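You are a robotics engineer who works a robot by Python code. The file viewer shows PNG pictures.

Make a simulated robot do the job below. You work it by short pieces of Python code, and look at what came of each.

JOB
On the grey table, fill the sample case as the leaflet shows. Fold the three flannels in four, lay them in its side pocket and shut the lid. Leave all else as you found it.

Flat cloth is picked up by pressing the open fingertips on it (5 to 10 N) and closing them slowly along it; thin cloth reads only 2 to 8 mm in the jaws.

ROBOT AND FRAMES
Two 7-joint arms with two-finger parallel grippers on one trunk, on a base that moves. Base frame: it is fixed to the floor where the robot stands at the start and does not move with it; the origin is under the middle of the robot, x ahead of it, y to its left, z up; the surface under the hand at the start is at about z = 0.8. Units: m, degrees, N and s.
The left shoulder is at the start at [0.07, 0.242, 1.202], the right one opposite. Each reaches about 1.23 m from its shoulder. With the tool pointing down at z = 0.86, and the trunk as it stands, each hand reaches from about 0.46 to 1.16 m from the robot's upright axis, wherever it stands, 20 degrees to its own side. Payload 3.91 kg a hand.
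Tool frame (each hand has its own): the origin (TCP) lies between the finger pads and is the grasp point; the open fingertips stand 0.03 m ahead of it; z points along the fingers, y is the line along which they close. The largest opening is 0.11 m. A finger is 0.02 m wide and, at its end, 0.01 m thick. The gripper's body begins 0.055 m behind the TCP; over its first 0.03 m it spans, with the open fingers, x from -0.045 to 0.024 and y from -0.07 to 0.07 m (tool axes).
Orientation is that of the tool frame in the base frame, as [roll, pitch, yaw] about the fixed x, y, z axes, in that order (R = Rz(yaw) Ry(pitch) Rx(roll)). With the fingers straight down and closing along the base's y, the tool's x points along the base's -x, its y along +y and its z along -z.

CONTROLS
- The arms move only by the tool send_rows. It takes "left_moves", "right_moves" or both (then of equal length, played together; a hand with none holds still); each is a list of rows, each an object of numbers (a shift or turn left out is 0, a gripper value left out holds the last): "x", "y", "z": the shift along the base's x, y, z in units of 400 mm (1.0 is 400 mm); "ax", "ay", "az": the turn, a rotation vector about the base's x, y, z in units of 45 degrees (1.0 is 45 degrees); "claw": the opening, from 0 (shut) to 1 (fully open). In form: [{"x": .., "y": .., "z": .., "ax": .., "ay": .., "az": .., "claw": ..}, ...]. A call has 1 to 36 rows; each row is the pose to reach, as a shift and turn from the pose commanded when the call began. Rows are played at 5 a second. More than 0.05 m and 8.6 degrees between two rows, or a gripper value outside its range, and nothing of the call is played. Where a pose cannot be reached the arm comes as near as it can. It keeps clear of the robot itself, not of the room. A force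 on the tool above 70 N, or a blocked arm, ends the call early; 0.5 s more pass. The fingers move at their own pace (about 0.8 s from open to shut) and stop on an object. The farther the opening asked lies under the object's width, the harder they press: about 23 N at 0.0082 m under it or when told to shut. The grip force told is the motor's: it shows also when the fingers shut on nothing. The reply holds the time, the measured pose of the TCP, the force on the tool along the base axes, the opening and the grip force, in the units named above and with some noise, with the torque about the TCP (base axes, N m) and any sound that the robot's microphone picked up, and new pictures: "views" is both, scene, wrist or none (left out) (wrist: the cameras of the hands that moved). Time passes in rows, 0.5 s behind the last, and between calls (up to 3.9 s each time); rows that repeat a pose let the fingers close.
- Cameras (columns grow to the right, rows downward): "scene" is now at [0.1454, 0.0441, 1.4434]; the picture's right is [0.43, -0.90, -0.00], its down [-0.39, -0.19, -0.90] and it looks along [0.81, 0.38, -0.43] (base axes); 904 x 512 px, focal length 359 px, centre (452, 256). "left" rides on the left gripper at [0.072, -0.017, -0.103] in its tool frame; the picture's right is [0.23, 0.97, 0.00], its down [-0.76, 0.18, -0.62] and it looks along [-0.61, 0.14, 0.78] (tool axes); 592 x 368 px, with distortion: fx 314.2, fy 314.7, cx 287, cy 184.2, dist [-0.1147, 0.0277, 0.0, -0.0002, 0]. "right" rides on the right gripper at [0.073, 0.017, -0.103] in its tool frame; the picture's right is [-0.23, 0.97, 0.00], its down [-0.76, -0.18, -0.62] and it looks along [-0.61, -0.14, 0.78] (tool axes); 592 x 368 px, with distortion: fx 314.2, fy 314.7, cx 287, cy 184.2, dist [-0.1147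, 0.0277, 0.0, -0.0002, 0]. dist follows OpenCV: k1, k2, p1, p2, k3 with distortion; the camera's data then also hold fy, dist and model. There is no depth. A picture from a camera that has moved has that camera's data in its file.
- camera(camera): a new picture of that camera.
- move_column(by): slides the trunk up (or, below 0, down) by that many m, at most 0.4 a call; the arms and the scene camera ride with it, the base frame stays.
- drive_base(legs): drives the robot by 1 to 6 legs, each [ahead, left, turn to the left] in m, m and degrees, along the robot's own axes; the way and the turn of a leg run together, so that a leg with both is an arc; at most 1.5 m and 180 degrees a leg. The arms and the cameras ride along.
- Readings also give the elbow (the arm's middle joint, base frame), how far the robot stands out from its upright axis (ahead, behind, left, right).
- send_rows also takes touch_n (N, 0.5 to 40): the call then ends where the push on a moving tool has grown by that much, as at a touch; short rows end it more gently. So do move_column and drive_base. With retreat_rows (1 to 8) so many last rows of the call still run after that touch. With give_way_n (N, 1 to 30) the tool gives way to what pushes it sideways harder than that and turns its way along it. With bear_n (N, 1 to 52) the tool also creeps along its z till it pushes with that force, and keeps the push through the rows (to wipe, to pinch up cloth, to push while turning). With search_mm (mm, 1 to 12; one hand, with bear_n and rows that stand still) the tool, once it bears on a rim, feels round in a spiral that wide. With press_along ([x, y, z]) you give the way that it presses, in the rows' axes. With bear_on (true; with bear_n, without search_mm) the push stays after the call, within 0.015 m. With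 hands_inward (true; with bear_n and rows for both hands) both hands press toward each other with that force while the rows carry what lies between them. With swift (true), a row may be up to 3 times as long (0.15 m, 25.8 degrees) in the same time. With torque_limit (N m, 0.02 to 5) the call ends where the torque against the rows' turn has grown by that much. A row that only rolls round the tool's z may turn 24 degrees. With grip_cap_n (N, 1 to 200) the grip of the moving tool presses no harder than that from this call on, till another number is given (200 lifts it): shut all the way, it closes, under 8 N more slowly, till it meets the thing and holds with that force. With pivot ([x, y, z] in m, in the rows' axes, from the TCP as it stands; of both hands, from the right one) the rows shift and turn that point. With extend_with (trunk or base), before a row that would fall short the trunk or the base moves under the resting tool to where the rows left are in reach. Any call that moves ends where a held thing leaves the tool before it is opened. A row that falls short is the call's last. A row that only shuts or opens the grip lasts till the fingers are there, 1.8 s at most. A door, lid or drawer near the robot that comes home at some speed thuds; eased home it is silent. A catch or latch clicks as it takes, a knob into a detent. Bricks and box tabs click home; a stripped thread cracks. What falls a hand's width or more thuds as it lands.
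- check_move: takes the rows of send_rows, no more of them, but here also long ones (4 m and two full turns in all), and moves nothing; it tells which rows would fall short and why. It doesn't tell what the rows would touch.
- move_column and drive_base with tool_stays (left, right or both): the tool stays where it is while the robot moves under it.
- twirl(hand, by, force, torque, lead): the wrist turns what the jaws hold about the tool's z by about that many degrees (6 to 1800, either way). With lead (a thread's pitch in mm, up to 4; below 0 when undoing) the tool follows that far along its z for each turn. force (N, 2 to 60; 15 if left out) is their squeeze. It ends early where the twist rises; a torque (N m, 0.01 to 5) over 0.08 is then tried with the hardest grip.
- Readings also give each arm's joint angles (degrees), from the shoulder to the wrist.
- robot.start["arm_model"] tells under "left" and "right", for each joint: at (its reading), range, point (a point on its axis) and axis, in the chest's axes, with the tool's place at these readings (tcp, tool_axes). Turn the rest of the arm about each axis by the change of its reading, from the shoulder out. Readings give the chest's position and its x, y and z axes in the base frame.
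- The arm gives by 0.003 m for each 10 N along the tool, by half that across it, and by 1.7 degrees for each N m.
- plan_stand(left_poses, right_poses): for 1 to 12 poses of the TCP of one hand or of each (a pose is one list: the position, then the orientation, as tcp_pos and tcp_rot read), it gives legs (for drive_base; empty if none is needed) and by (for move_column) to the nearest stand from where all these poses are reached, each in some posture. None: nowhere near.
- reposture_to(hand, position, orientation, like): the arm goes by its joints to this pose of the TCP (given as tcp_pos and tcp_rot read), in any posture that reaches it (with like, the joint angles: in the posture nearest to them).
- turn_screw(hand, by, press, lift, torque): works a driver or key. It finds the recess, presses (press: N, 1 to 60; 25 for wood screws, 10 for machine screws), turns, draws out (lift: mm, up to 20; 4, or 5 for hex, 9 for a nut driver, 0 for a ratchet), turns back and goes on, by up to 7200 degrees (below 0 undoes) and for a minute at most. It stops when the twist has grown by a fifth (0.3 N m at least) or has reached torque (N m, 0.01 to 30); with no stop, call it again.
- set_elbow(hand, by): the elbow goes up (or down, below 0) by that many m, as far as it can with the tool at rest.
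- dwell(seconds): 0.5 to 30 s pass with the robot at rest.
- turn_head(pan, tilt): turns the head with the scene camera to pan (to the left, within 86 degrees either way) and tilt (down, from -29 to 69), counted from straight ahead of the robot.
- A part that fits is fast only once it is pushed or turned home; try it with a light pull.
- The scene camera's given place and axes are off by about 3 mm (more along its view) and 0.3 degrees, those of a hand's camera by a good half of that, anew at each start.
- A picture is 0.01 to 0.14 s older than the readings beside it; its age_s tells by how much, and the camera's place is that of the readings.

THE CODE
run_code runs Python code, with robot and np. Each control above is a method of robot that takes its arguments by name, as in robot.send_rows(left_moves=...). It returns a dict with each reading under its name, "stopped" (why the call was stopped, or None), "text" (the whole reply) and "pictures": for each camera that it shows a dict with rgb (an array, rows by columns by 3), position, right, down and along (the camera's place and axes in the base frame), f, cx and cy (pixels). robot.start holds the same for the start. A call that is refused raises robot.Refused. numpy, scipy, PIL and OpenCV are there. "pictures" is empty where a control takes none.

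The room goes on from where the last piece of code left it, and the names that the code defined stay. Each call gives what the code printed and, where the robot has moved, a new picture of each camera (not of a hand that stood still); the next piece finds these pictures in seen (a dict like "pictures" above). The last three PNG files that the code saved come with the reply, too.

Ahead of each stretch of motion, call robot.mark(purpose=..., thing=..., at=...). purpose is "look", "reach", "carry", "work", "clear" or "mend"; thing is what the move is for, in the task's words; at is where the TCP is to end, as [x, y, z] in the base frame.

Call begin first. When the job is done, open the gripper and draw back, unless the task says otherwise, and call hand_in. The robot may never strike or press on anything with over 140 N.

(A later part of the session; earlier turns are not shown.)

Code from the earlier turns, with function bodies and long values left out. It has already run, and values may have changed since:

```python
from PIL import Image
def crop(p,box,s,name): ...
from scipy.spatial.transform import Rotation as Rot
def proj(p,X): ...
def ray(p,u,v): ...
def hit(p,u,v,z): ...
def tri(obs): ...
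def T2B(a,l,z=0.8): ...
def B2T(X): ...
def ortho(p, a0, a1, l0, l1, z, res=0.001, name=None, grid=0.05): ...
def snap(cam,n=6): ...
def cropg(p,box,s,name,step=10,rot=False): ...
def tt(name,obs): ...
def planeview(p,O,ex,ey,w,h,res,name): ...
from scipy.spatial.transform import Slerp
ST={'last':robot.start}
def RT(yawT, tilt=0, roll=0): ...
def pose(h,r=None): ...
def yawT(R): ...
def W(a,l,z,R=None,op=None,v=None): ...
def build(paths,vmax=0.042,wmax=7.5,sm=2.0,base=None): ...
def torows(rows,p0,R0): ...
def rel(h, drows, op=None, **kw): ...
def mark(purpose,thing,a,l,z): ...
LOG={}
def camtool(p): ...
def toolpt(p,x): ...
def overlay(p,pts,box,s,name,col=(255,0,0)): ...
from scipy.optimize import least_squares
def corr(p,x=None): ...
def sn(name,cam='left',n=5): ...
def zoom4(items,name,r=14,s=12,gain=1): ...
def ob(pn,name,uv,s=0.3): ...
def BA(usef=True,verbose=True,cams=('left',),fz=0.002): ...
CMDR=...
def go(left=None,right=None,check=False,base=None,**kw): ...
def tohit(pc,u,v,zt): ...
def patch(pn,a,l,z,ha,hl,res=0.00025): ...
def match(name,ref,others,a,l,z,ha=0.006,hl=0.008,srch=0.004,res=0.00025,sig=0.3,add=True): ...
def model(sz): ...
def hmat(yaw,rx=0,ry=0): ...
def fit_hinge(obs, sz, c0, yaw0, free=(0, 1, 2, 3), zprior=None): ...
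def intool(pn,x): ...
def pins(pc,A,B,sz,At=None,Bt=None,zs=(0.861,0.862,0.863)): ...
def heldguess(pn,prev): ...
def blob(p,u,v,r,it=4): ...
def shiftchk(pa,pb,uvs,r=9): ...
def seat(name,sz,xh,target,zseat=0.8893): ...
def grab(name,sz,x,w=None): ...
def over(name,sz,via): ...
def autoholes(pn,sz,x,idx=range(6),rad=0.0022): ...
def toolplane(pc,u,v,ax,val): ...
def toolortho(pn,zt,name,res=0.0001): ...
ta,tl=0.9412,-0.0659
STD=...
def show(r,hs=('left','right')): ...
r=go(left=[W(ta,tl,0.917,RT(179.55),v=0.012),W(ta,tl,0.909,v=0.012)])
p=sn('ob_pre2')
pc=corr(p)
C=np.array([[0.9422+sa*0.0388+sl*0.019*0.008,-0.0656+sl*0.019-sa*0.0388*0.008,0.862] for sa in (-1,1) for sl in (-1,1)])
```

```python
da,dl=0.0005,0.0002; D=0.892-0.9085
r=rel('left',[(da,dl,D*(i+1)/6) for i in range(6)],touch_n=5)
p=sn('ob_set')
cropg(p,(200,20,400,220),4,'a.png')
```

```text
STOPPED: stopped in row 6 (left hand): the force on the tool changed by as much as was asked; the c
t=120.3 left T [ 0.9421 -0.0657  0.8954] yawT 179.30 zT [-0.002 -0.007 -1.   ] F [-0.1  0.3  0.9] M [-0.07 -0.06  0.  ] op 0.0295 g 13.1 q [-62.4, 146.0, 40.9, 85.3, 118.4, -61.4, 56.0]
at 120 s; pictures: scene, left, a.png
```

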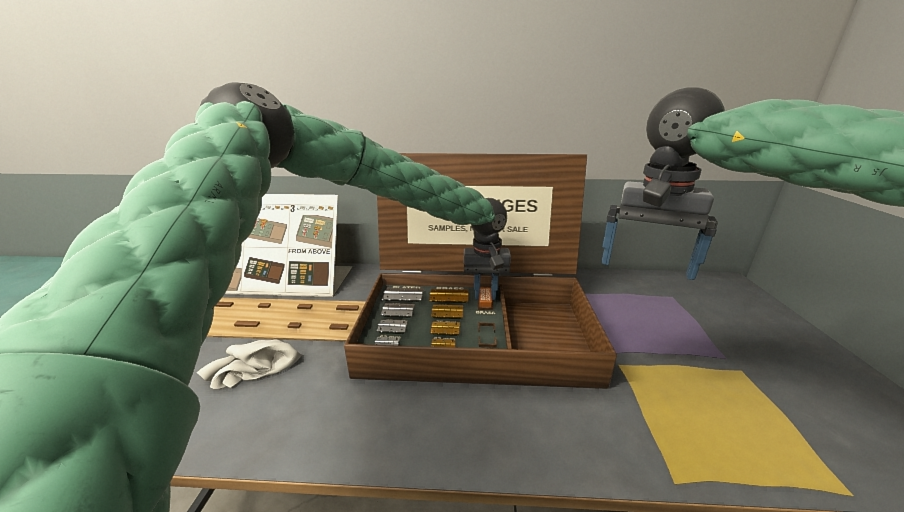

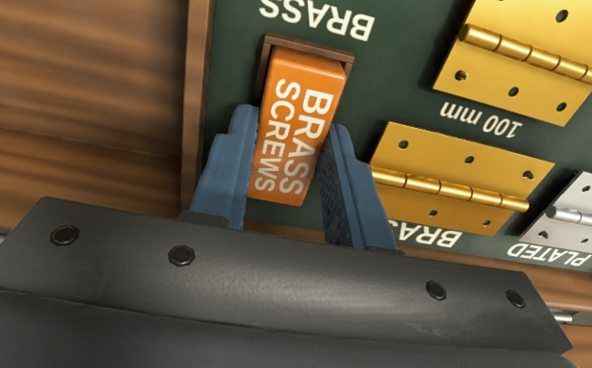

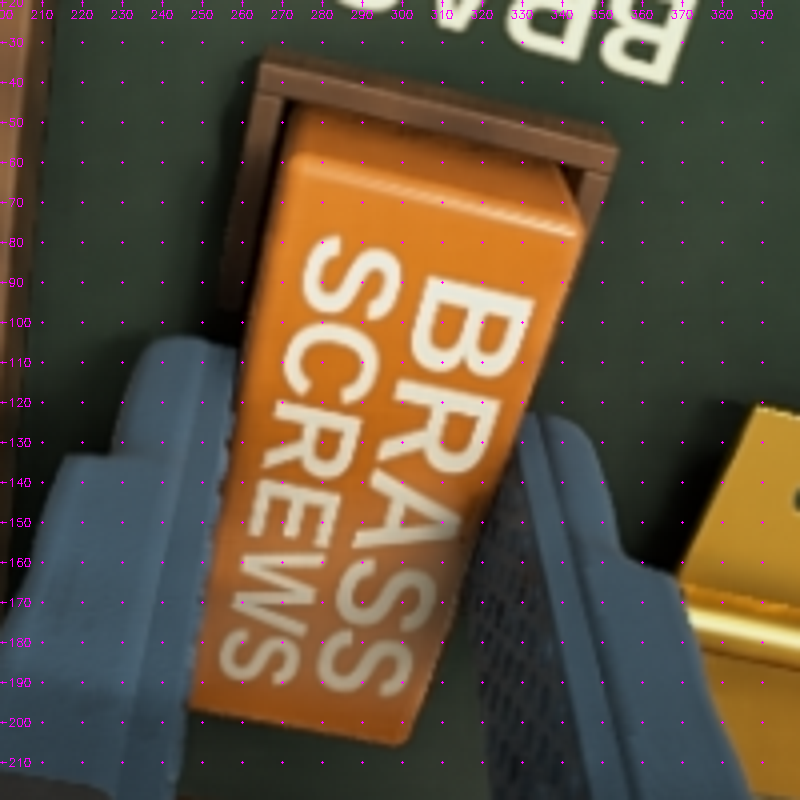

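```python
AM=robot.start['arm_model']
def fk(h,q,r=None,pts=False):
    r=r or ST['last']; m=AM[h]; Rc=np.array(r['chest axes']).T; pc=np.array(r['chest position'])
    R=np.eye(3); t=np.zeros(3); P=[]
    for i in range(7):
        ax=np.array(m['axis'][i]); ax=ax/np.linalg.norm(ax); pt=np.array(m['point'][i]); P.append(pc+Rc@(R@pt+t))
        Ri=Rot.from_rotvec(ax*np.radians(q[i]-m['at'][i])).as_matrix()
        t=R@(pt-Ri@pt)+t; R=R@Ri
    p=pc+Rc@(R@np.array(m['tcp'])+t); Rt=Rot.from_matrix(Rc@R@np.array(m['tool_axes']).T)
    return (p,Rt,P) if pts else (p,Rt)
def ik(h,p,R,q0,w=0.002,r=None,elbow_z=None):
    lo,hi=np.array(AM[h]['range']).T
    def res(q):
        pp,RR,P=fk(h,q,r,True); e=[(pp-p)*1000,np.degrees((RR*R.inv()).as_rotvec())*3,(q-q0)*w]
        if elbow_z is not None: e.append([(P[3][2]-elbow_z)*100])
        return np.concatenate(e)
    s=least_squares(res,np.clip(q0,lo+1.1,hi-1.1),bounds=(lo+1,hi-1)); return s.x,np.linalg.norm(s.fun[:6])
q=np.array(ST['last']['left_joint angles']); p,R,P=fk('left',q,pts=True); print(p,pose('left')[0],P[3],ST['last']['left_elbow'])
np.set_printoptions(precision=3,suppress=True,linewidth=160)
q0=np.array([90,60,-90,100,90,-90,0.])
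for nm,a,l,z,yw in [('bluehover',0.603,0.654,0.95,211.5),('blue',0.603,0.654,0.841,211.5),('frame',0.802,-0.064,0.895,180),('white',0.7,0.5,0.85,180),('yNL',0.54,-0.38,0.83,180),('yFL',0.77,-0.38,0.83,180),('pNL',0.84,-0.38,0.83,180)]:
    for ez in (1.05,1.15,1.25):
        qq,e=ik('left',T2B(a,l,z),RT(yw),q0,elbow_z=ez); print(nm,ez,qq.round(0),round(e,1),fk('left',qq,pts=True)[2][3])
```

```text
[0.8875 0.2967 0.9051] [0.8955 0.2998 0.8954] [0.4953 0.5216 1.314 ] [0.492, 0.525, 1.314]
bluehover 1.05 [ 107.  122.  -96.  113.   85. -101.   45.] 0.0 [-0.171  0.718  1.05 ]
bluehover 1.15 [ 85. 122. -86. 113.  92. -89.  45.] 0.0 [-0.18   0.719  1.15 ]
bluehover 1.25 [ 64. 123. -77. 113. 100. -77.  44.] 0.0 [-0.165  0.711  1.25 ]
blue 1.05 [ 105.  123. -107.  112.   81.  -88.   44.] 0.0 [-0.179  0.714  1.05 ]
blue 1.15 [ 83. 120. -98. 112.  88. -76.  45.] 0.0 [-0.167  0.725  1.15 ]
blue 1.25 [ 59. 120. -86. 112.  96. -64.  45.] 0.0 [-0.13   0.727  1.25 ]
frame 1.05 [ 77.  50. -77. 105.  83. -95.  76.] 0.0 [0.442 0.629 1.05 ]
frame 1.15 [  95.   50. -101.  105.   91.  -82.   77.] 0.0 [0.448 0.63  1.15 ]
frame 1.25 [ 111.   46. -122.  105.  100.  -70.   76.] 0.0 [0.454 0.604 1.25 ]
white 1.05 [ 116.  108. -119.  114.   81.  -89.   31.] 0.0 [-0.044  0.764  1.05 ]
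white 1.15 [ 77. 105. -90. 114.  88. -77.  32.] 0.0 [-0.031  0.771  1.15 ]
white 1.25 [ 37. 108. -60. 114.  96. -65.  31.] 0.0 [0.002 0.763 1.25 ]
yNL 1.05 [ 82.  16. -93. 104.  81. -87. 111.] 0.0 [0.597 0.353 1.05 ]
yNL 1.15 [  94.   14. -105.  104.   90.  -75.  112.] 0.0 [0.605 0.337 1.15 ]
yNL 1.25 [ 105.   10. -118.  104.  100.  -62.  111.] 0.0 [0.597 0.298 1.25 ]
yFL 1.05 [ 82.  18. -89.  80.  82. -87.  85.] 0.0 [0.594 0.368 1.05 ]
yFL 1.15 [  94.   16. -108.   80.   97.  -74.   85.] 0.0 [0.602 0.354 1.15 ]
yFL 1.25 [ 106.   10. -127.   80.  114.  -61.   81.] 0.0 [0.596 0.304 1.25 ]
pNL 1.05 [ 82.  16. -88.  70.  83. -87.  76.] 0.0 [0.598 0.351 1.05 ]
pNL 1.15 [  94.   14. -109.   70.  100.  -74.   76.] 0.0 [0.605 0.336 1.15 ]
pNL 1.25 [ 106.    7. -133.   70.  123.  -60.   70.] 0.0 [0.599 0.276 1.25 ]
at 120 s; pictures: none, as the robot has not moved
```

```python
qa,e=ik('left',T2B(0.92,-0.03,0.97),RT(180),q,w=0.01); print(qa.round(0),e)
qb,e=ik('left',T2B(0.603,0.654,0.93),RT(211.5),np.array([85,122,-88,113,92,-87,45.]),elbow_z=1.15); print(qb.round(0),e)
def simj(h,qa,qb):
    for s in np.linspace(0,1,9):
        p,R,P=fk(h,qa+(qb-qa)*s,pts=True); print(round(s,2),B2T(p),'zdir',B2T(R.as_matrix()[:,2]),'elbow',P[3])
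simj('left',qa,qb)
qq=qa.copy()
for s in np.linspace(0,1,12):
    qq,e=ik('left',T2B(0.92-0.17*s,-0.03+0.5*s,0.97),RT(180+20*s),qq,w=0.01)
print(qq.round(0)); simj('left',qq,qb)
```

```text
[-56. 142.  40.  89. 119. -66.  56.] 0.00014094590374986752
[ 85. 122. -88. 113.  92. -86.  45.] 8.966793681192891e-07
0.0 [ 0.92 -0.03  0.97] zdir [ 0. -0. -1.] elbow [0.456 0.551 1.347]
0.12 [0.943 0.121 1.079] zdir [ 0.143  0.161 -0.976] elbow [0.363 0.577 1.434]
0.25 [0.922 0.281 1.171] zdir [ 0.209  0.285 -0.935] elbow [0.251 0.603 1.486]
0.38 [0.864 0.434 1.226] zdir [ 0.208  0.357 -0.911] elbow [0.132 0.628 1.499]
0.5 [0.784 0.563 1.23 ] zdir [ 0.168  0.367 -0.915] elbow [0.019 0.651 1.474]
0.62 [0.705 0.655 1.185] zdir [ 0.116  0.318 -0.941] elbow [-0.075  0.672  1.417]
0.75 [0.643 0.699 1.106] zdir [ 0.068  0.224 -0.972] elbow [-0.142  0.69   1.336]
0.88 [0.609 0.697 1.014] zdir [ 0.03   0.11  -0.993] elbow [-0.177  0.706  1.243]
1.0 [0.603 0.654 0.93 ] zdir [-0. -0. -1.] elbow [-0.179  0.719  1.15 ]
[ -23.   73.   41.  111.   80. -111.   52.]
0.0 [0.75 0.47 0.97] zdir [-0. -0. -1.] elbow [0.045 0.763 0.988]
0.12 [0.778 0.414 0.991] zdir [ 0.03   0.041 -0.999] elbow [0.091 0.773 1.032]
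0.25 [0.791 0.389 1.013] zdir [ 0.059  0.1   -0.993] elbow [0.112 0.779 1.087]
0.38 [0.792 0.395 1.034] zdir [ 0.08   0.162 -0.984] elbow [0.106 0.78  1.142]
0.5 [0.781 0.431 1.048] zdir [ 0.085  0.212 -0.973] elbow [0.074 0.778 1.189]
0.62 [0.756 0.489 1.052] zdir [ 0.073  0.234 -0.97 ] elbow [0.022 0.771 1.219]
0.75 [0.716 0.556 1.038] zdir [ 0.047  0.212 -0.976] elbow [-0.045  0.76   1.224]
0.88 [0.662 0.617 0.999] zdir [ 0.018  0.135 -0.991] elbow [-0.115  0.743  1.202]
1.0 [0.603 0.654 0.93 ] zdir [-0. -0. -1.] elbow [-0.179  0.719  1.15 ]
at 120 s; pictures: none, as the robot has not moved
```

```python
np.set_printoptions(precision=4,suppress=True,linewidth=160)
mark('clear','box of brass screws',0.92,-0.03,0.97)
r=rel('left',[(0,0,0,0.042)])
mark('reach','box of plated screws',0.603,0.654,0.8408)
r=go(left=[W(0.941,-0.0657,0.92,v=0.025),W(0.92,-0.02,0.965),W(0.82,0.22,0.985,RT(190),0.05)])
def repost(h,a,l,z,R,like=None):
    kw=dict(hand=h,position=[float(v) for v in T2B(a,l,z)],orientation=[float(v) for v in R.as_euler('xyz',degrees=True)])
    if like is not None: kw['like']=[float(v) for v in like]
    r=robot.reposture_to(**kw); ST['last']=r; CMDR[h]=R; show(r,[h]); return r
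r=repost('left',0.603,0.654,0.93,RT(211.5),qb)
print(r['left_elbow'])
p=sn('bb_hover')
cropg(p,(200,0,400,160),5,'a.png')
```

```text
t=120.9 left T [ 0.9408 -0.0654  0.8952] yawT 179.30 zT [ 0.005 -0.007 -1.   ] F [0.1 0.5 0.5] M [-0.07  0.02  0.01] op 0.0425 g 0.0 q [-62.3, 145.9, 40.8, 85.7, 118.0, -61.0, 56.4]
   ['left_mean force: [0.11, 0.43, 0.7]', 'right_mean force: [0.46, 0.2, 0.17]']
t=123.7 left T [0.8207 0.2195 0.9841] yawT 190.10 zT [ 0.004 -0.005 -1.   ] F [-0.1  0.   0.3] M [-0.01 -0.02  0.  ] op 0.0495 g 0.0 q [-32.5, 114.8, 24.9, 110.6, 106.1, -73.1, 63.0]
t=131.7 left T [0.6026 0.6538 0.9302] yawT 211.50 zT [ 0.001  0.002 -1.   ] F [-0.1 -0.2  0.6] M [ 0.01 -0.02  0.01] op 0.0495 g 0.1 q [80.2, 122.5, -85.6, 113.8, 92.9, -84.1, 45.4]
[-0.185, 0.718, 1.172]
at 132 s; pictures: scene, left, a.png
```

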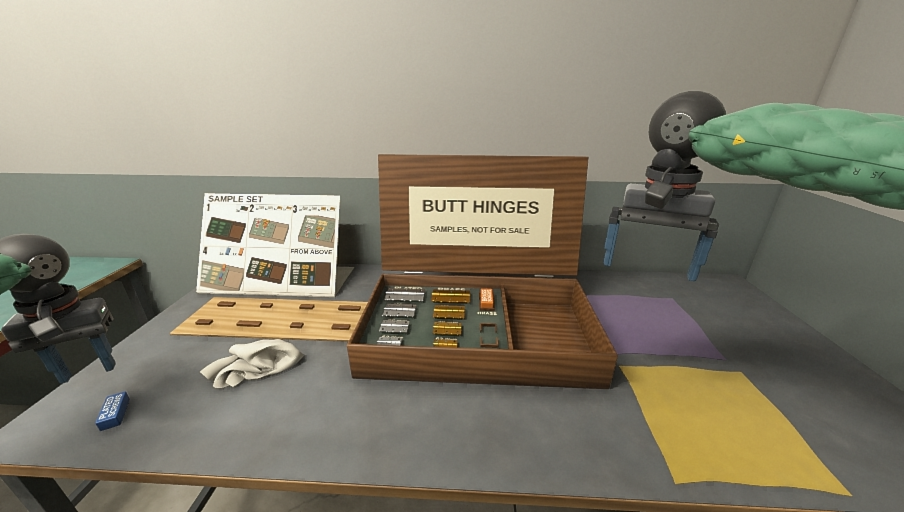

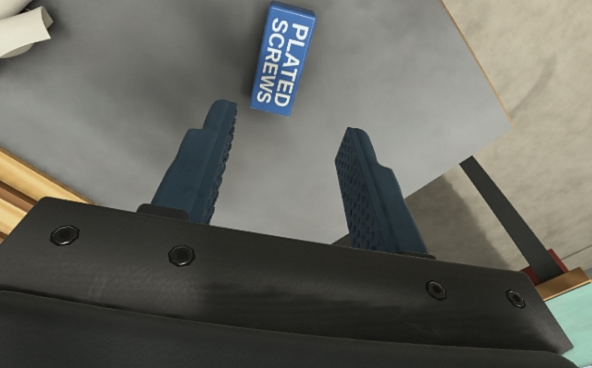

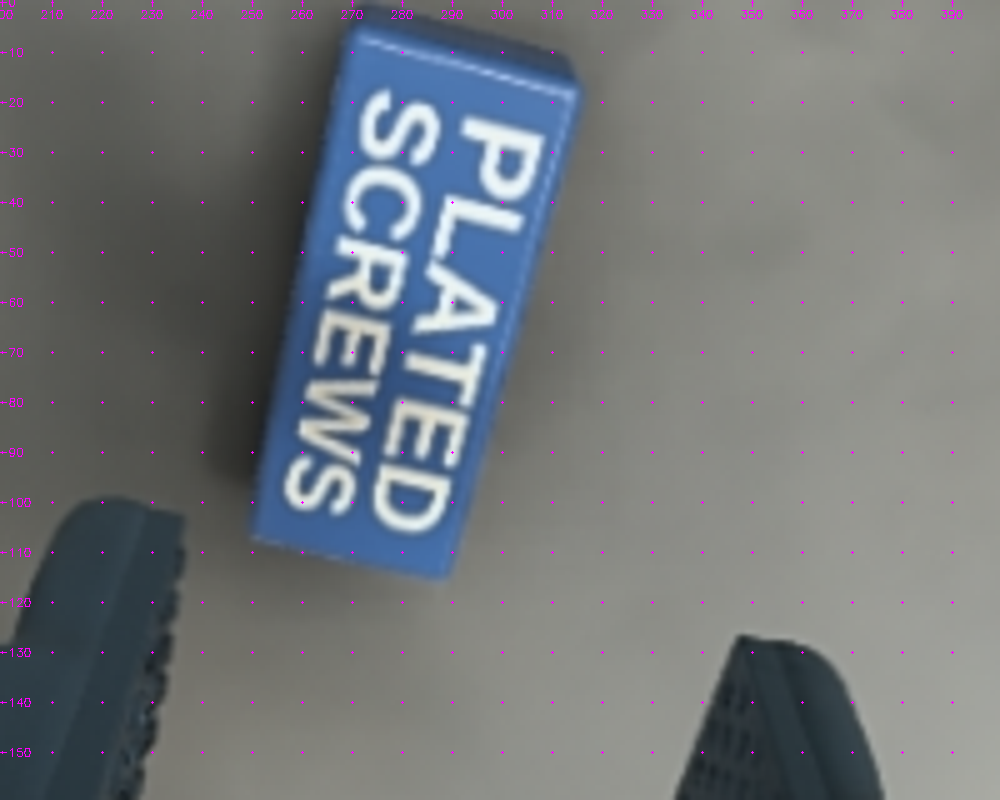

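```python
pc=corr(LOG['bb_hover'])
C=np.array([B2T(hit(pc,*uv,0.8195)) for uv in [(269.3,4.5),(315.8,17.3),(289,115.8),(249,107.5)]]); cen=C.mean(0); d=C[0]-C[3]+C[1]-C[2]; yw=np.degrees(np.arctan2(d[1],d[0]))%360; print(cen,yw,np.linalg.norm(d)/2,np.linalg.norm(C[0]-C[1]))
r=go(left=[W(cen[0],cen[1],0.868,RT(yw),0.046,v=0.03),W(cen[0],cen[1],0.841,v=0.015)])
r=rel('left',[(0,0,0,0.020)])
p=sn('bb_grip')
Image.fromarray(np.hstack([toolortho('bb_grip',0.0215,'a'),toolortho('bb_grip',0.0412,'a')])).save('a.png')
t=B2T(pose('left')[0])
go(left=[W(t[0],t[1],0.875,v=0.03),W(0.63,0.58,0.95),W(0.74,0.2,0.965,RT(190)),W(0.801,-0.05,0.945,RT(179.6)),W(0.801,-0.065,0.895)],check=True)
```

```text
[0.6028 0.6465 0.8195] 210.99362501064698 0.06932237498454656 0.02923356832743362
t=133.3 left T [0.6032 0.6462 0.8416] yawT 211.00 zT [-0.001  0.001 -1.   ] F [0.2 0.2 0.6] M [-0.03  0.03  0.01] op 0.0465 g 0.0 q [80.0, 120.6, -95.1, 113.6, 88.9, -75.2, 46.5]
t=134.8 left T [0.6031 0.647  0.8417] yawT 211.00 zT [-0.004 -0.    -1.   ] F [ 0.  -0.2  0.3] M [0.02 0.01 0.01] op 0.0295 g 13.1 q [79.9, 120.6, -95.0, 113.4, 89.2, -75.2, 46.3]
   ['left_mean force: [-0.05, 0.24, 0.88]', 'right_mean force: [0.47, -0.26, 0.12]']
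23 rows every row is in reach
at 135 s; pictures: scene, left, a.png
```

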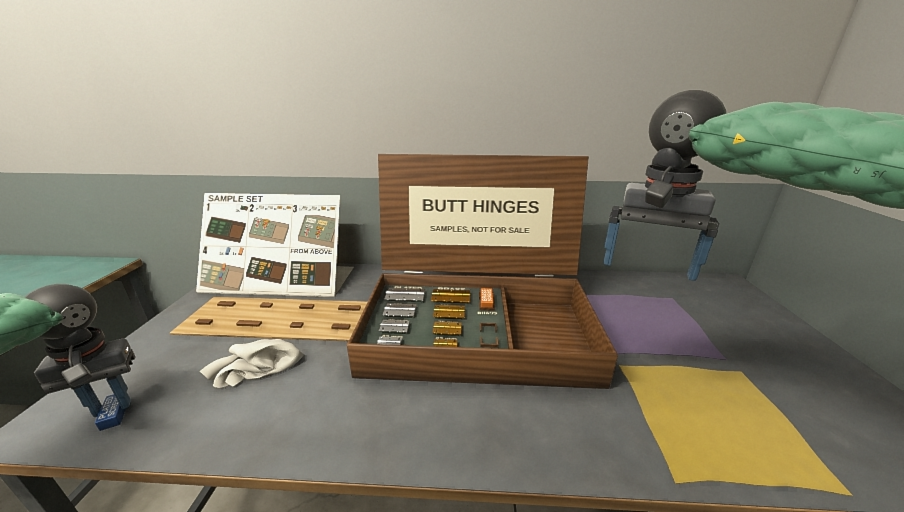

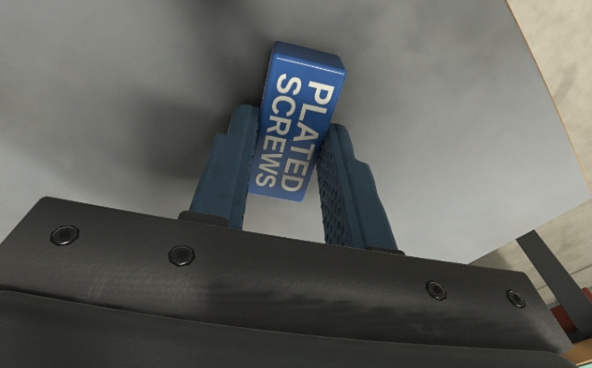

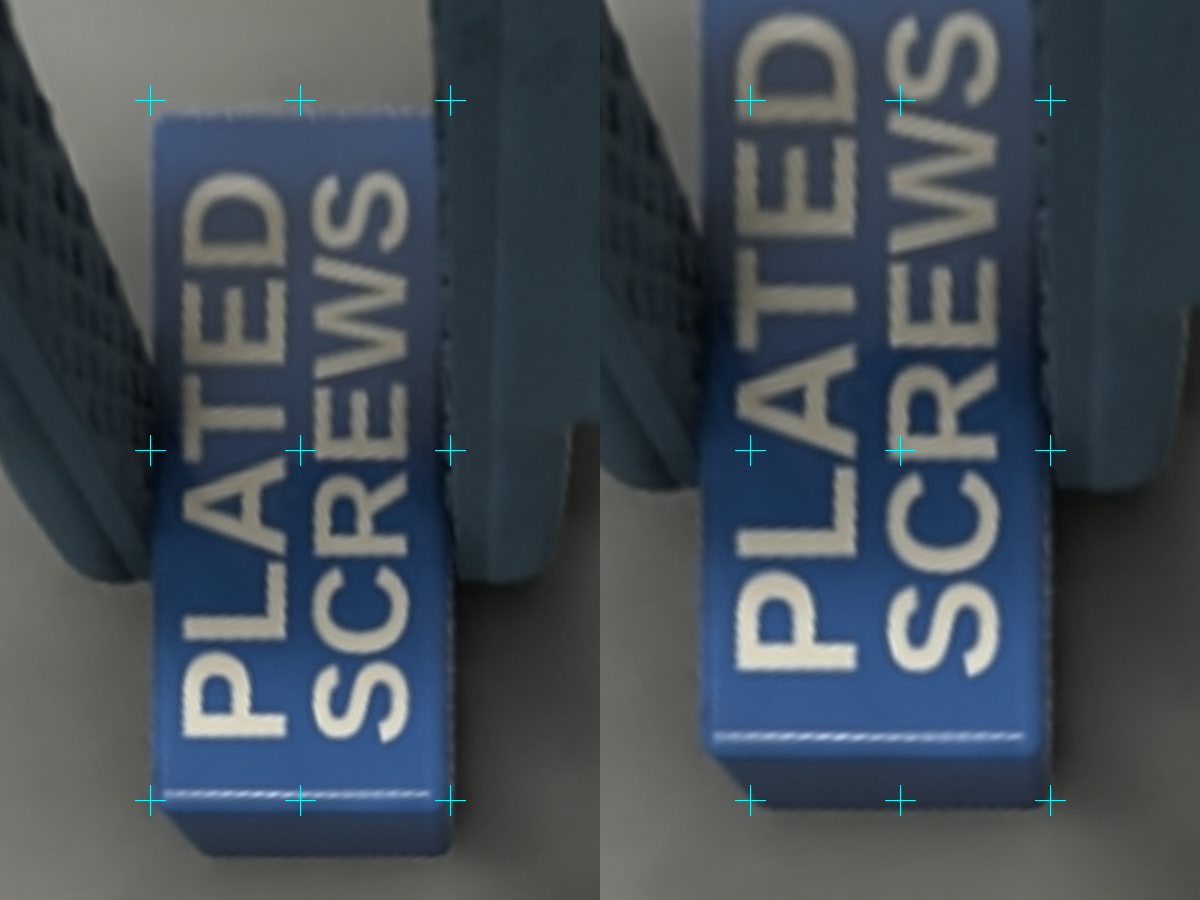

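```python
ta,tl=0.8027,-0.0647
mark('carry','box of plated screws',ta,tl,0.896)
r=go(left=[W(t[0],t[1],0.875,v=0.03),W(0.63,0.58,0.95),W(0.75,0.2,0.97,RT(190)),W(ta,tl+0.015,0.95,RT(179.6)),W(ta,tl,0.925,v=0.02),W(ta,tl,0.910,v=0.012)])
print(r['left_elbow'])
p=sn('bb_pre2'); pc=corr(p)
C=np.array([[0.8022+sa*0.0388+sl*0.019*0.006,-0.0649+sl*0.019-sa*0.0388*0.006,0.862] for sa in (-1,1) for sl in (-1,1)])
overlay(pc,[T2B(*c) for c in C],(220,10,400,140),7,'a.png',(0,255,255))
```

```text
t=139.8 left T [ 0.8028 -0.0656  0.9101] yawT 179.50 zT [-0.002 -0.005 -1.   ] F [ 0.1  0.4 -0.3] M [-0.07 -0.    0.01] op 0.0295 g 13.5 q [81.7, 50.2, -81.0, 106.1, 85.3, -93.5, 77.3]
[0.441, 0.635, 1.077]
at 140 s; pictures: scene, left, a.png
```

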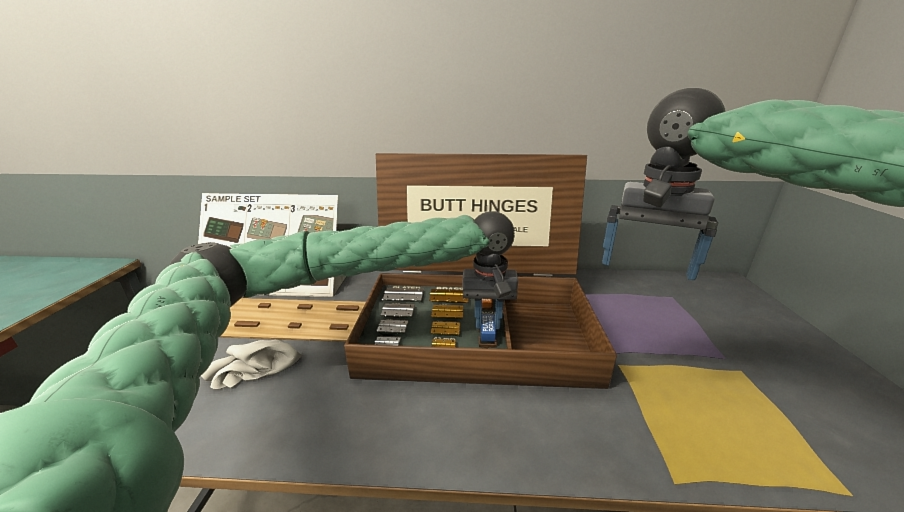

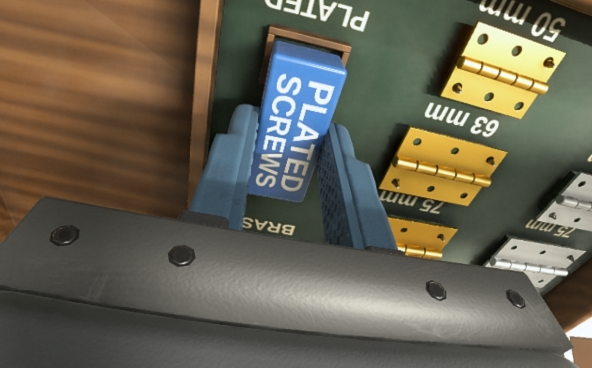

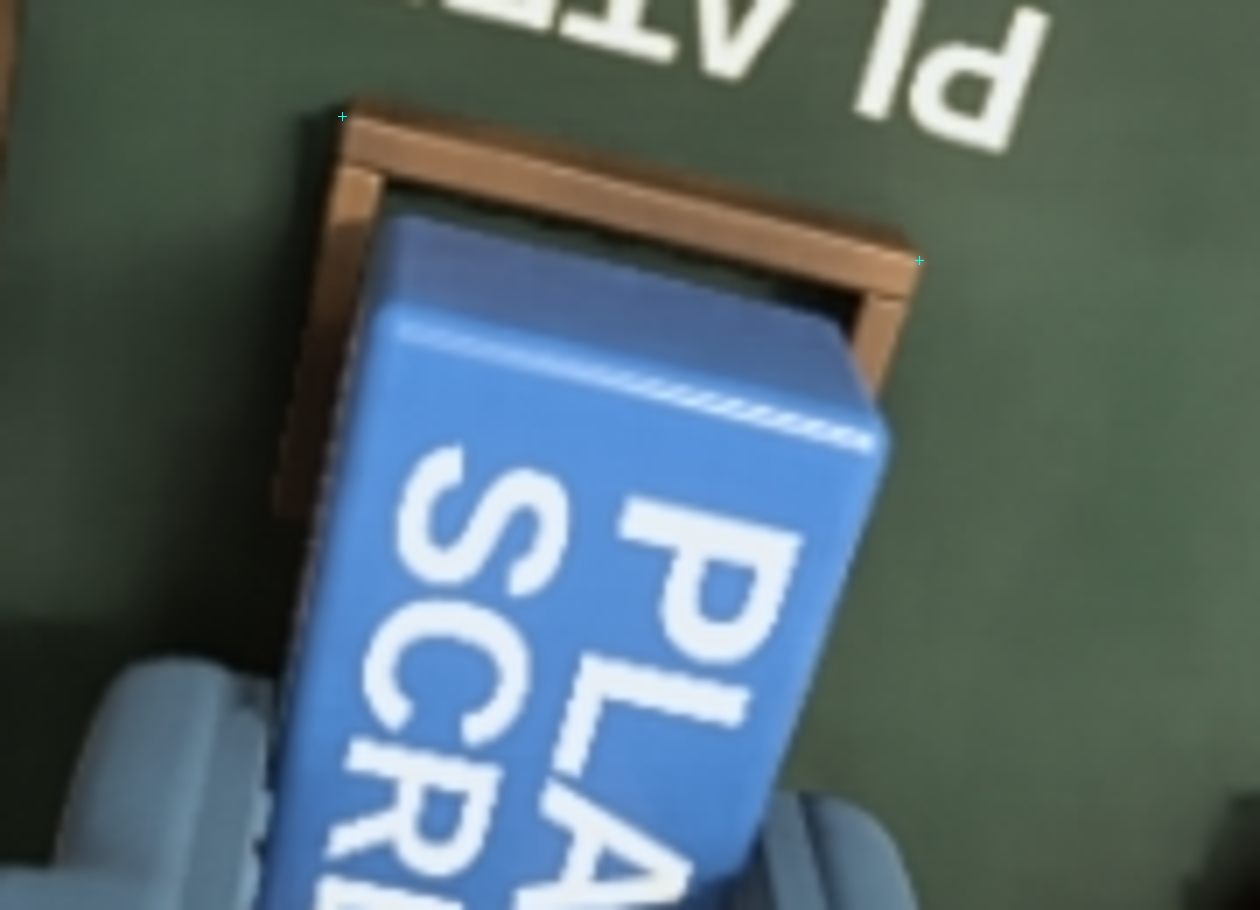

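```python
da,dl=-0.0003,0.001; D=0.893-0.9101
r=rel('left',[(da,dl,D*(i+1)/6) for i in range(6)],touch_n=5)
p=sn('bb_set')
cropg(p,(200,20,400,220),4,'a.png')
```

```text
STOPPED: stopped in row 6 (left hand): the force on the tool changed by as much as was asked; the c
t=141.6 left T [ 0.8028 -0.0636  0.8964] yawT 179.60 zT [-0.004 -0.007 -1.   ] F [ 0.3 -1.7  0.2] M [-0.07  0.02  0.05] op 0.0295 g 13.1 q [80.7, 50.4, -81.1, 106.1, 84.5, -92.7, 77.2]
at 142 s; pictures: scene, left, a.png
```

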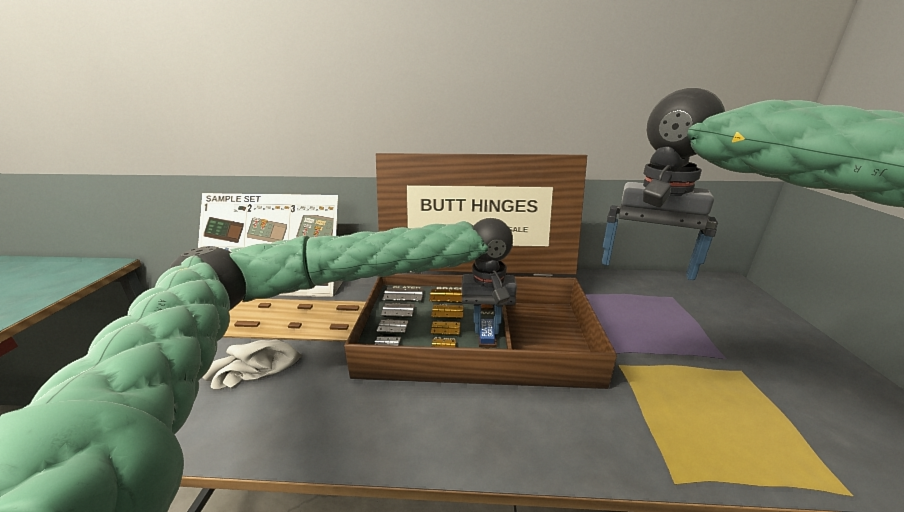

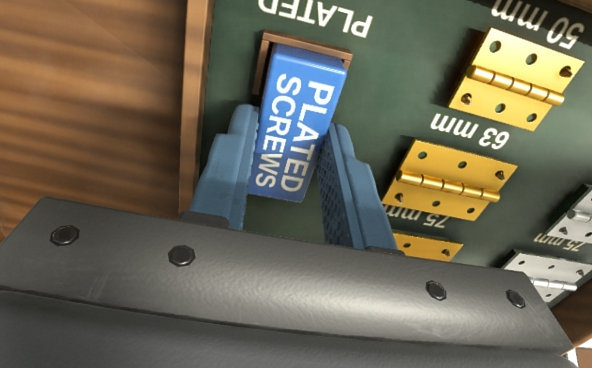

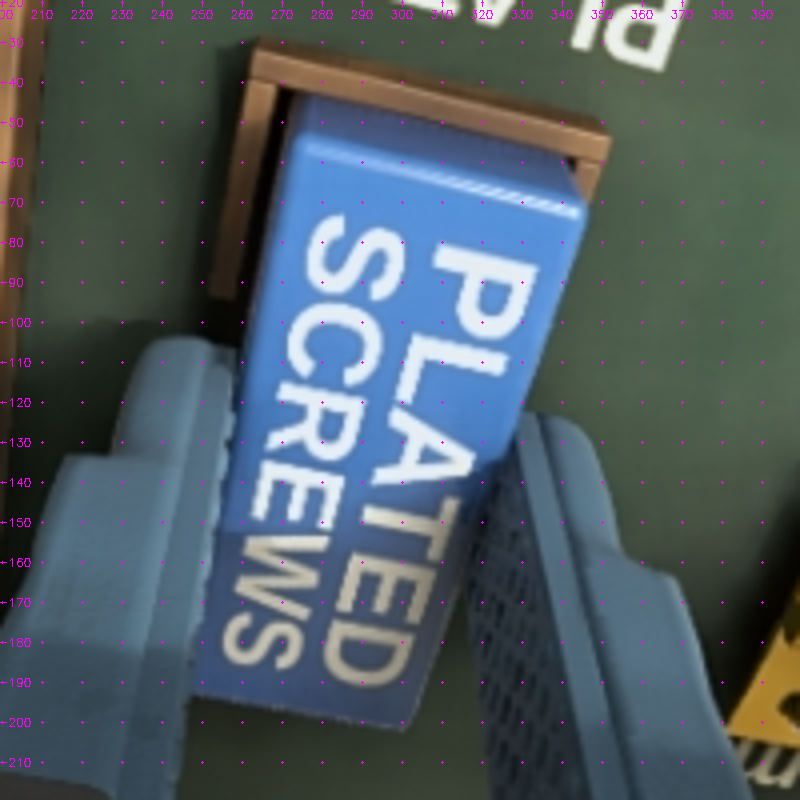

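```python
R1=sn('R1','right',8); S1=sn('S1','scene',8)
zoom4([(R1,404.5,93),(R1,404.5,131),(R1,165.5,143.5),(R1,185.5,175),(R1,47,61),(R1,301,103),(R1,198,193),(R1,319,124),(S1,620,366),(S1,742,371),(S1,853,494),(S1,675,484)],'a.png',gain=1.3)
ortho(corr(R1),0.45,1.15,-0.8,-0.05,0.802,0.0008,'b.png',0.05)
ortho(corr(S1),0.45,1.15,-0.8,-0.05,0.802,0.0008,'c.png',0.05)
```

```text
at 142 s; pictures: a.png, b.png, c.png
```

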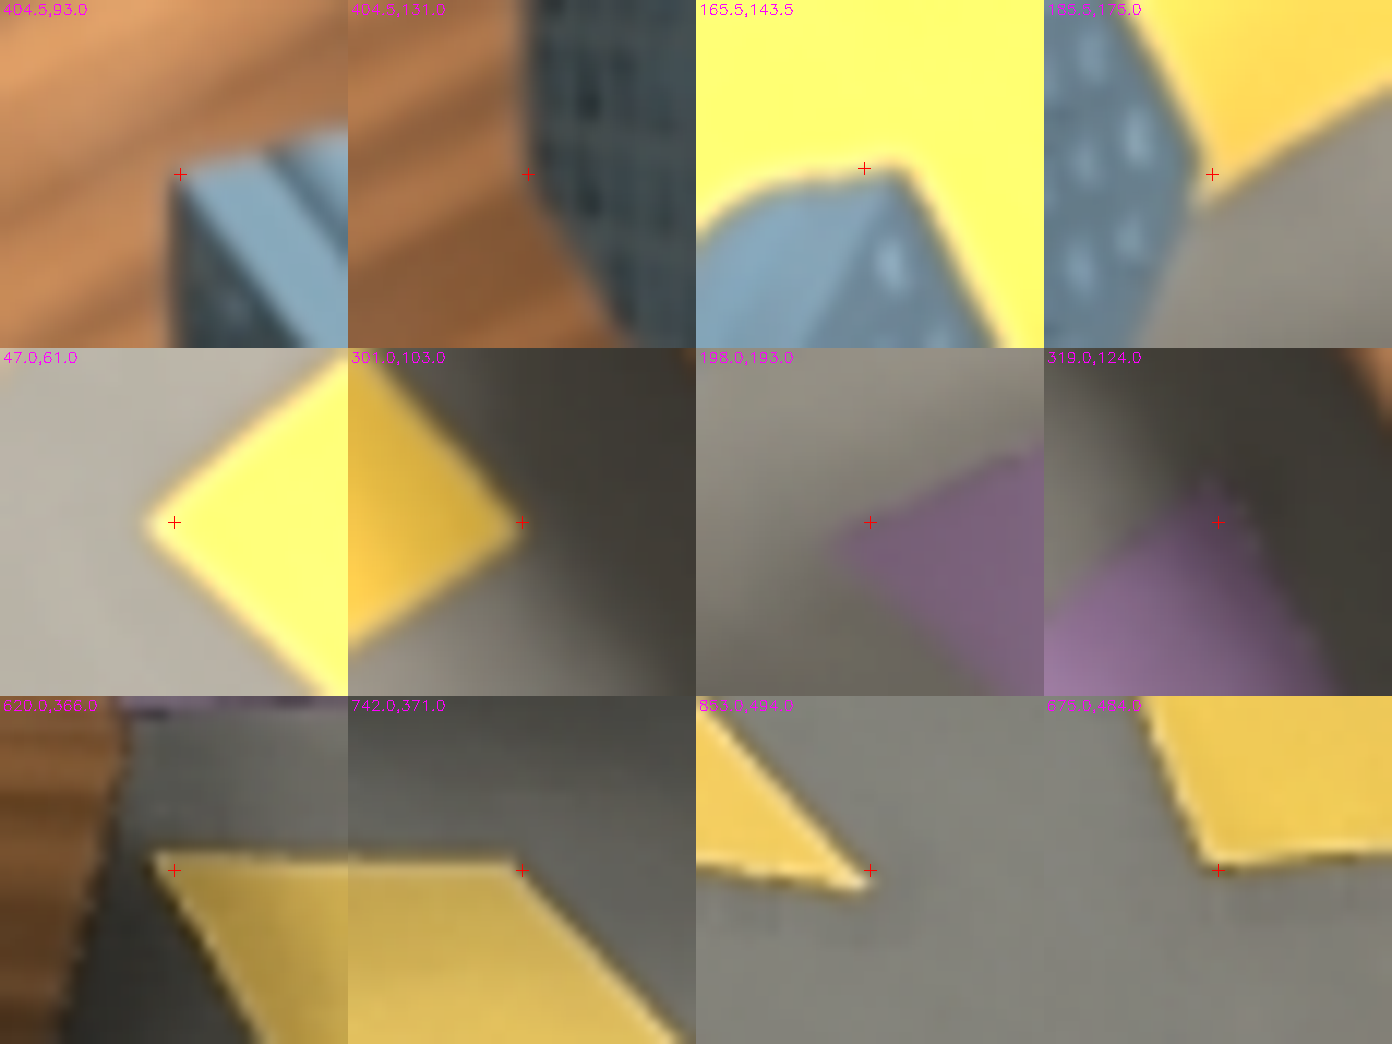

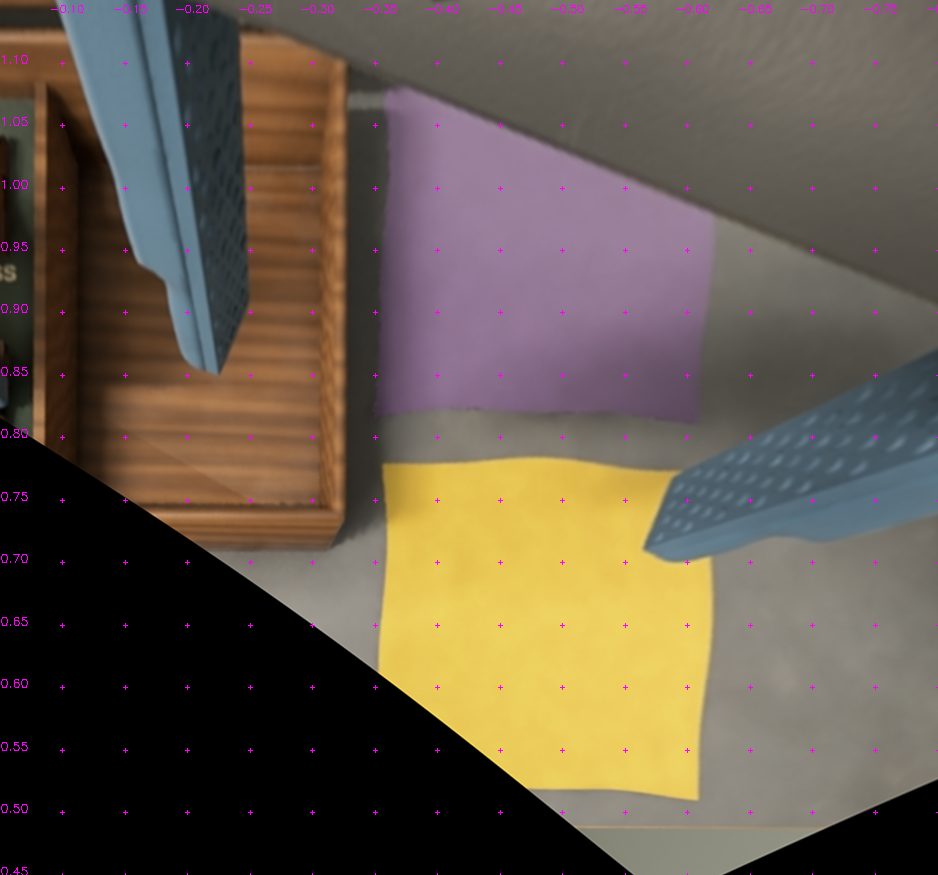

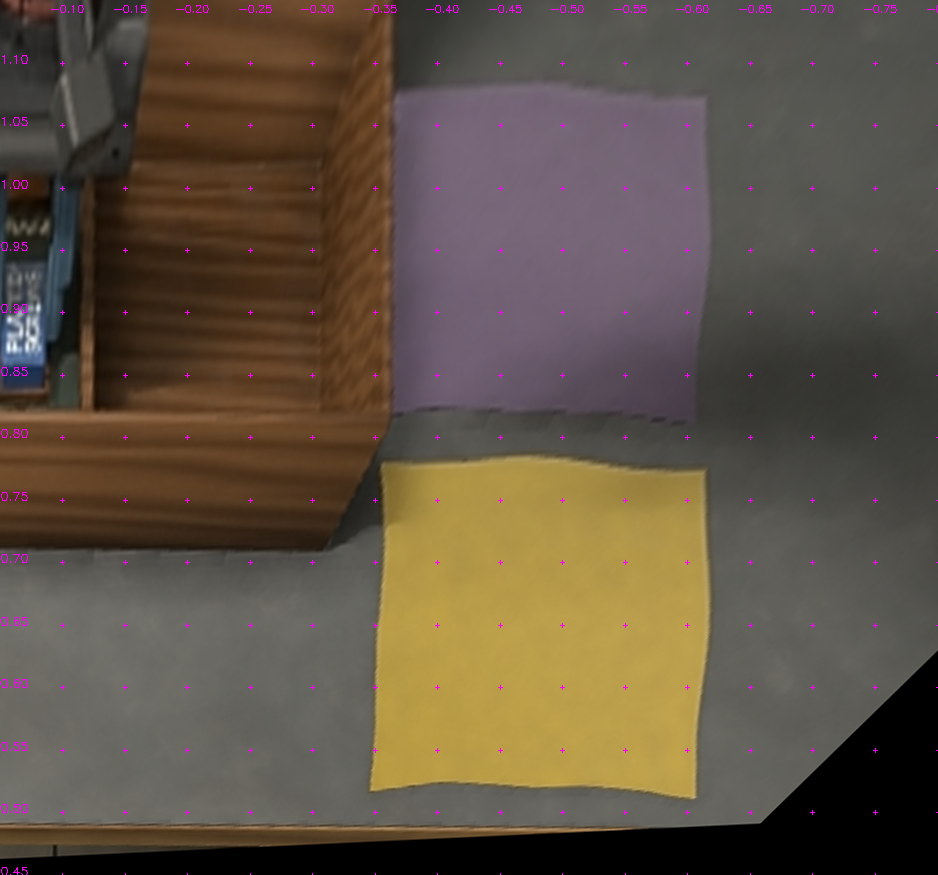

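```python
np.set_printoptions(precision=3,suppress=True,linewidth=160)
def track(h,wps,q=None,n=8,r=None):
    q=np.array(ST['last'][h+'_joint angles'],float) if q is None else q; p0,R0=fk(h,q,r)
    for w in wps:
        p1=w['p']; R1_=w['R'] if w['R'] is not None else R0; sl=Slerp([0,1],Rot.concatenate([R0,R1_]))
        for s in np.linspace(0,1,n+1)[1:]:
            q,e=ik(h,p0+(p1-p0)*s,sl(s),q,w=0.02,r=r)
        print(h,B2T(p1),'yaw %.0f'%yawT(R1_),q.round(0),'err %.1f'%e,'elbowT',B2T(fk(h,q,r,True)[2][3])); p0,R0=p1,R1_
    return q
for yw in (90,270):
    track('right',[W(0.65,-0.5,1.0,RT((157+yw)/2)),W(0.645,-0.583,0.83,RT(yw)),W(0.70,-0.583,0.95),W(0.53,-0.583,0.85,RT(yw,0,-30 if yw==270 else 30)),W(0.7,-0.6,1.0,RT(yw)),W(0.947,-0.583,0.83)])
track('left',[W(0.75,-0.15,0.98,RT(150)),W(0.65,-0.388,0.83,RT(90)),W(0.7,-0.388,0.95),W(0.53,-0.388,0.85,RT(90,0,30)),W(0.62,-0.485,0.83,RT(180)),W(0.94,-0.17,0.85),W(0.951,-0.39,0.83,RT(90))])
print(B2T(RT(90,0,30).as_matrix()[:,2]),B2T(RT(90,0,-30).as_matrix()[:,2]))
```

```text
right [ 0.65 -0.5   1.  ] yaw 124 [ 99.  45. -95. 100. -84.  90. -91.] err 0.0 elbowT [ 0.209 -0.738  1.185]
right [ 0.645 -0.583  0.83 ] yaw 90 [  90.   48. -100.   95.  -91.   79.  -65.] err 0.0 elbowT [ 0.183 -0.753  1.113]
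right [ 0.7   -0.583  0.95 ] yaw 90 [ 96.  44. -97.  88. -86.  87. -68.] err 0.0 elbowT [ 0.223 -0.733  1.162]
right [ 0.53  -0.583  0.85 ] yaw 90 [  93.   50. -105.   98.  -78.  104.  -64.] err 0.0 elbowT [ 0.171 -0.758  1.13 ]
right [ 0.7 -0.6  1. ] yaw 90 [ 99.  44. -96.  87. -84.  90. -70.] err 0.0 elbowT [ 0.218 -0.734  1.182]
right [ 0.947 -0.583  0.83 ] yaw 90 [ 86.   7. -97.  23. -85.  83. -97.] err 0.0 elbowT [ 0.459 -0.489  1.077]
right [ 0.65 -0.5   1.  ] yaw 214 [  92.   45.  -85.  102.  -90.   96. -171.] err 26.1 elbowT [ 0.214 -0.739  1.137]
right [ 0.645 -0.583  0.83 ] yaw 270 [ 117.   40. -146.  112. -135.   38. -171.] err 133.5 elbowT [ 0.21  -0.712  1.29 ]
right [ 0.7   -0.583  0.95 ] yaw 270 [ 126.   37. -146.  110. -129.   36. -171.] err 152.5 elbowT [ 0.204 -0.684  1.359]
right [ 0.53  -0.583  0.85 ] yaw 270 [ 122.   40. -146.  121. -106.   63. -171.] err 196.0 elbowT [ 0.199 -0.704  1.323]
right [ 0.7 -0.6  1. ] yaw 270 [ 130.   38. -146.  111. -128.   36. -171.] err 163.7 elbowT [ 0.18  -0.686  1.378]
right [ 0.947 -0.583  0.83 ] yaw 270 [ 105.   20. -146.   71. -142.    5. -171.] err 156.3 elbowT [ 0.377 -0.599  1.231]
left [ 0.75 -0.15  0.98] yaw 150 [ 86.  42. -80. 106.  89. -98.  56.] err 0.0 elbowT [0.679 0.341 1.102]
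left [ 0.65  -0.388  0.83 ] yaw 90 [ 80.  17. -88.  93.  80. -89.   8.] err 0.0 elbowT [0.686 0.111 1.034]
left [ 0.7   -0.388  0.95 ] yaw 90 [ 87.  18. -84.  89.  87. -95.   3.] err 0.0 elbowT [0.693 0.111 1.098]
left [ 0.53  -0.388  0.85 ] yaw 90 [ 73.  16. -80.  96. 103. -91.  11.] err 0.0 elbowT [0.671 0.109 0.972]
left [ 0.62  -0.485  0.83 ] yaw 180 [ 81.   7. -89.  83.  81. -89.  99.] err 0.0 elbowT [0.662 0.014 1.039]
left [ 0.94 -0.17  0.85] yaw 180 [ 83.  34. -87.  76.  84. -87.  65.] err 0.0 elbowT [0.692 0.264 1.067]
left [ 0.951 -0.39   0.83 ] yaw 90 [ 84.   8. -89.  45.  85. -85. -30.] err 0.0 elbowT [0.668 0.02  1.064]
[-0.5    0.    -0.866] [ 0.5   -0.    -0.866]
at 142 s; pictures: none, as the robot has not moved
```

```python
np.set_printoptions(precision=4,suppress=True,linewidth=160)
STD|={'left_mean force','right_mean force'}
mark('clear','box of plated screws',0.80,-0.064,0.95)
r=rel('left',[(0,-0.0008,0,0.042)],grip_cap_n=200)
CMDR['right']=pose('right')[1]
yL=(0.6505,-0.388); yR=(0.6455,-0.583); yw=88.7
Lp=[W(0.8025,-0.064,0.92,v=0.025),W(0.79,-0.09,0.955),W(0.68,-0.30,0.96,RT(110)),W(*yL,0.90,RT(yw),0.05),W(*yL,0.86,v=0.03),W(*yL,0.837,v=0.015)]
Rp=[W(0.673,-0.325,1.115),W(0.67,-0.36,1.10,RT(150)),W(0.65,-0.55,0.98,RT(100),0.06),W(*yR,0.90,RT(yw),0.05),W(*yR,0.86),W(*yR,0.837)]
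c=go(left=Lp,right=Rp,check=True)
if 'every row' in c['text']:
    mark('reach','yellow flannel',*yL,0.831)
    r=go(left=Lp,right=Rp)
    sn('y_l0');sn('y_r0','right');sn('y_s0','scene')
```

```text
t=142.2 left T [ 0.802  -0.0643  0.8968] yawT 179.60 zT [-0.003  0.002 -1.   ] F [0.4 0.  0.7] M [-0.01  0.07  0.01] op 0.0425 g 0.0 q [80.8, 50.2, -81.2, 106.0, 84.5, -93.1, 77.3]
19 rows every row is in reach
t=147.1 left T [ 0.6507 -0.3882  0.8359] yawT 88.60 zT [ 0.002  0.003 -1.   ] F [ 0.3 -0.3  0.5] M [0.04 0.04 0.01] op 0.049 g 0.1 q [80.6, 17.6, -87.8, 94.7, 80.4, -90.0, 8.1]
t=147.1 right T [ 0.6438 -0.584   0.8378] yawT 88.70 zT [-0.004 -0.003 -1.   ] F [ 0.6 -0.1  0.4] M [0.02 0.09 0.  ] op 0.051 g 0.0 q [91.2, 49.4, -100.9, 97.2, -91.1, 79.9, -63.3]
at 147 s; pictures: scene, right, left
```

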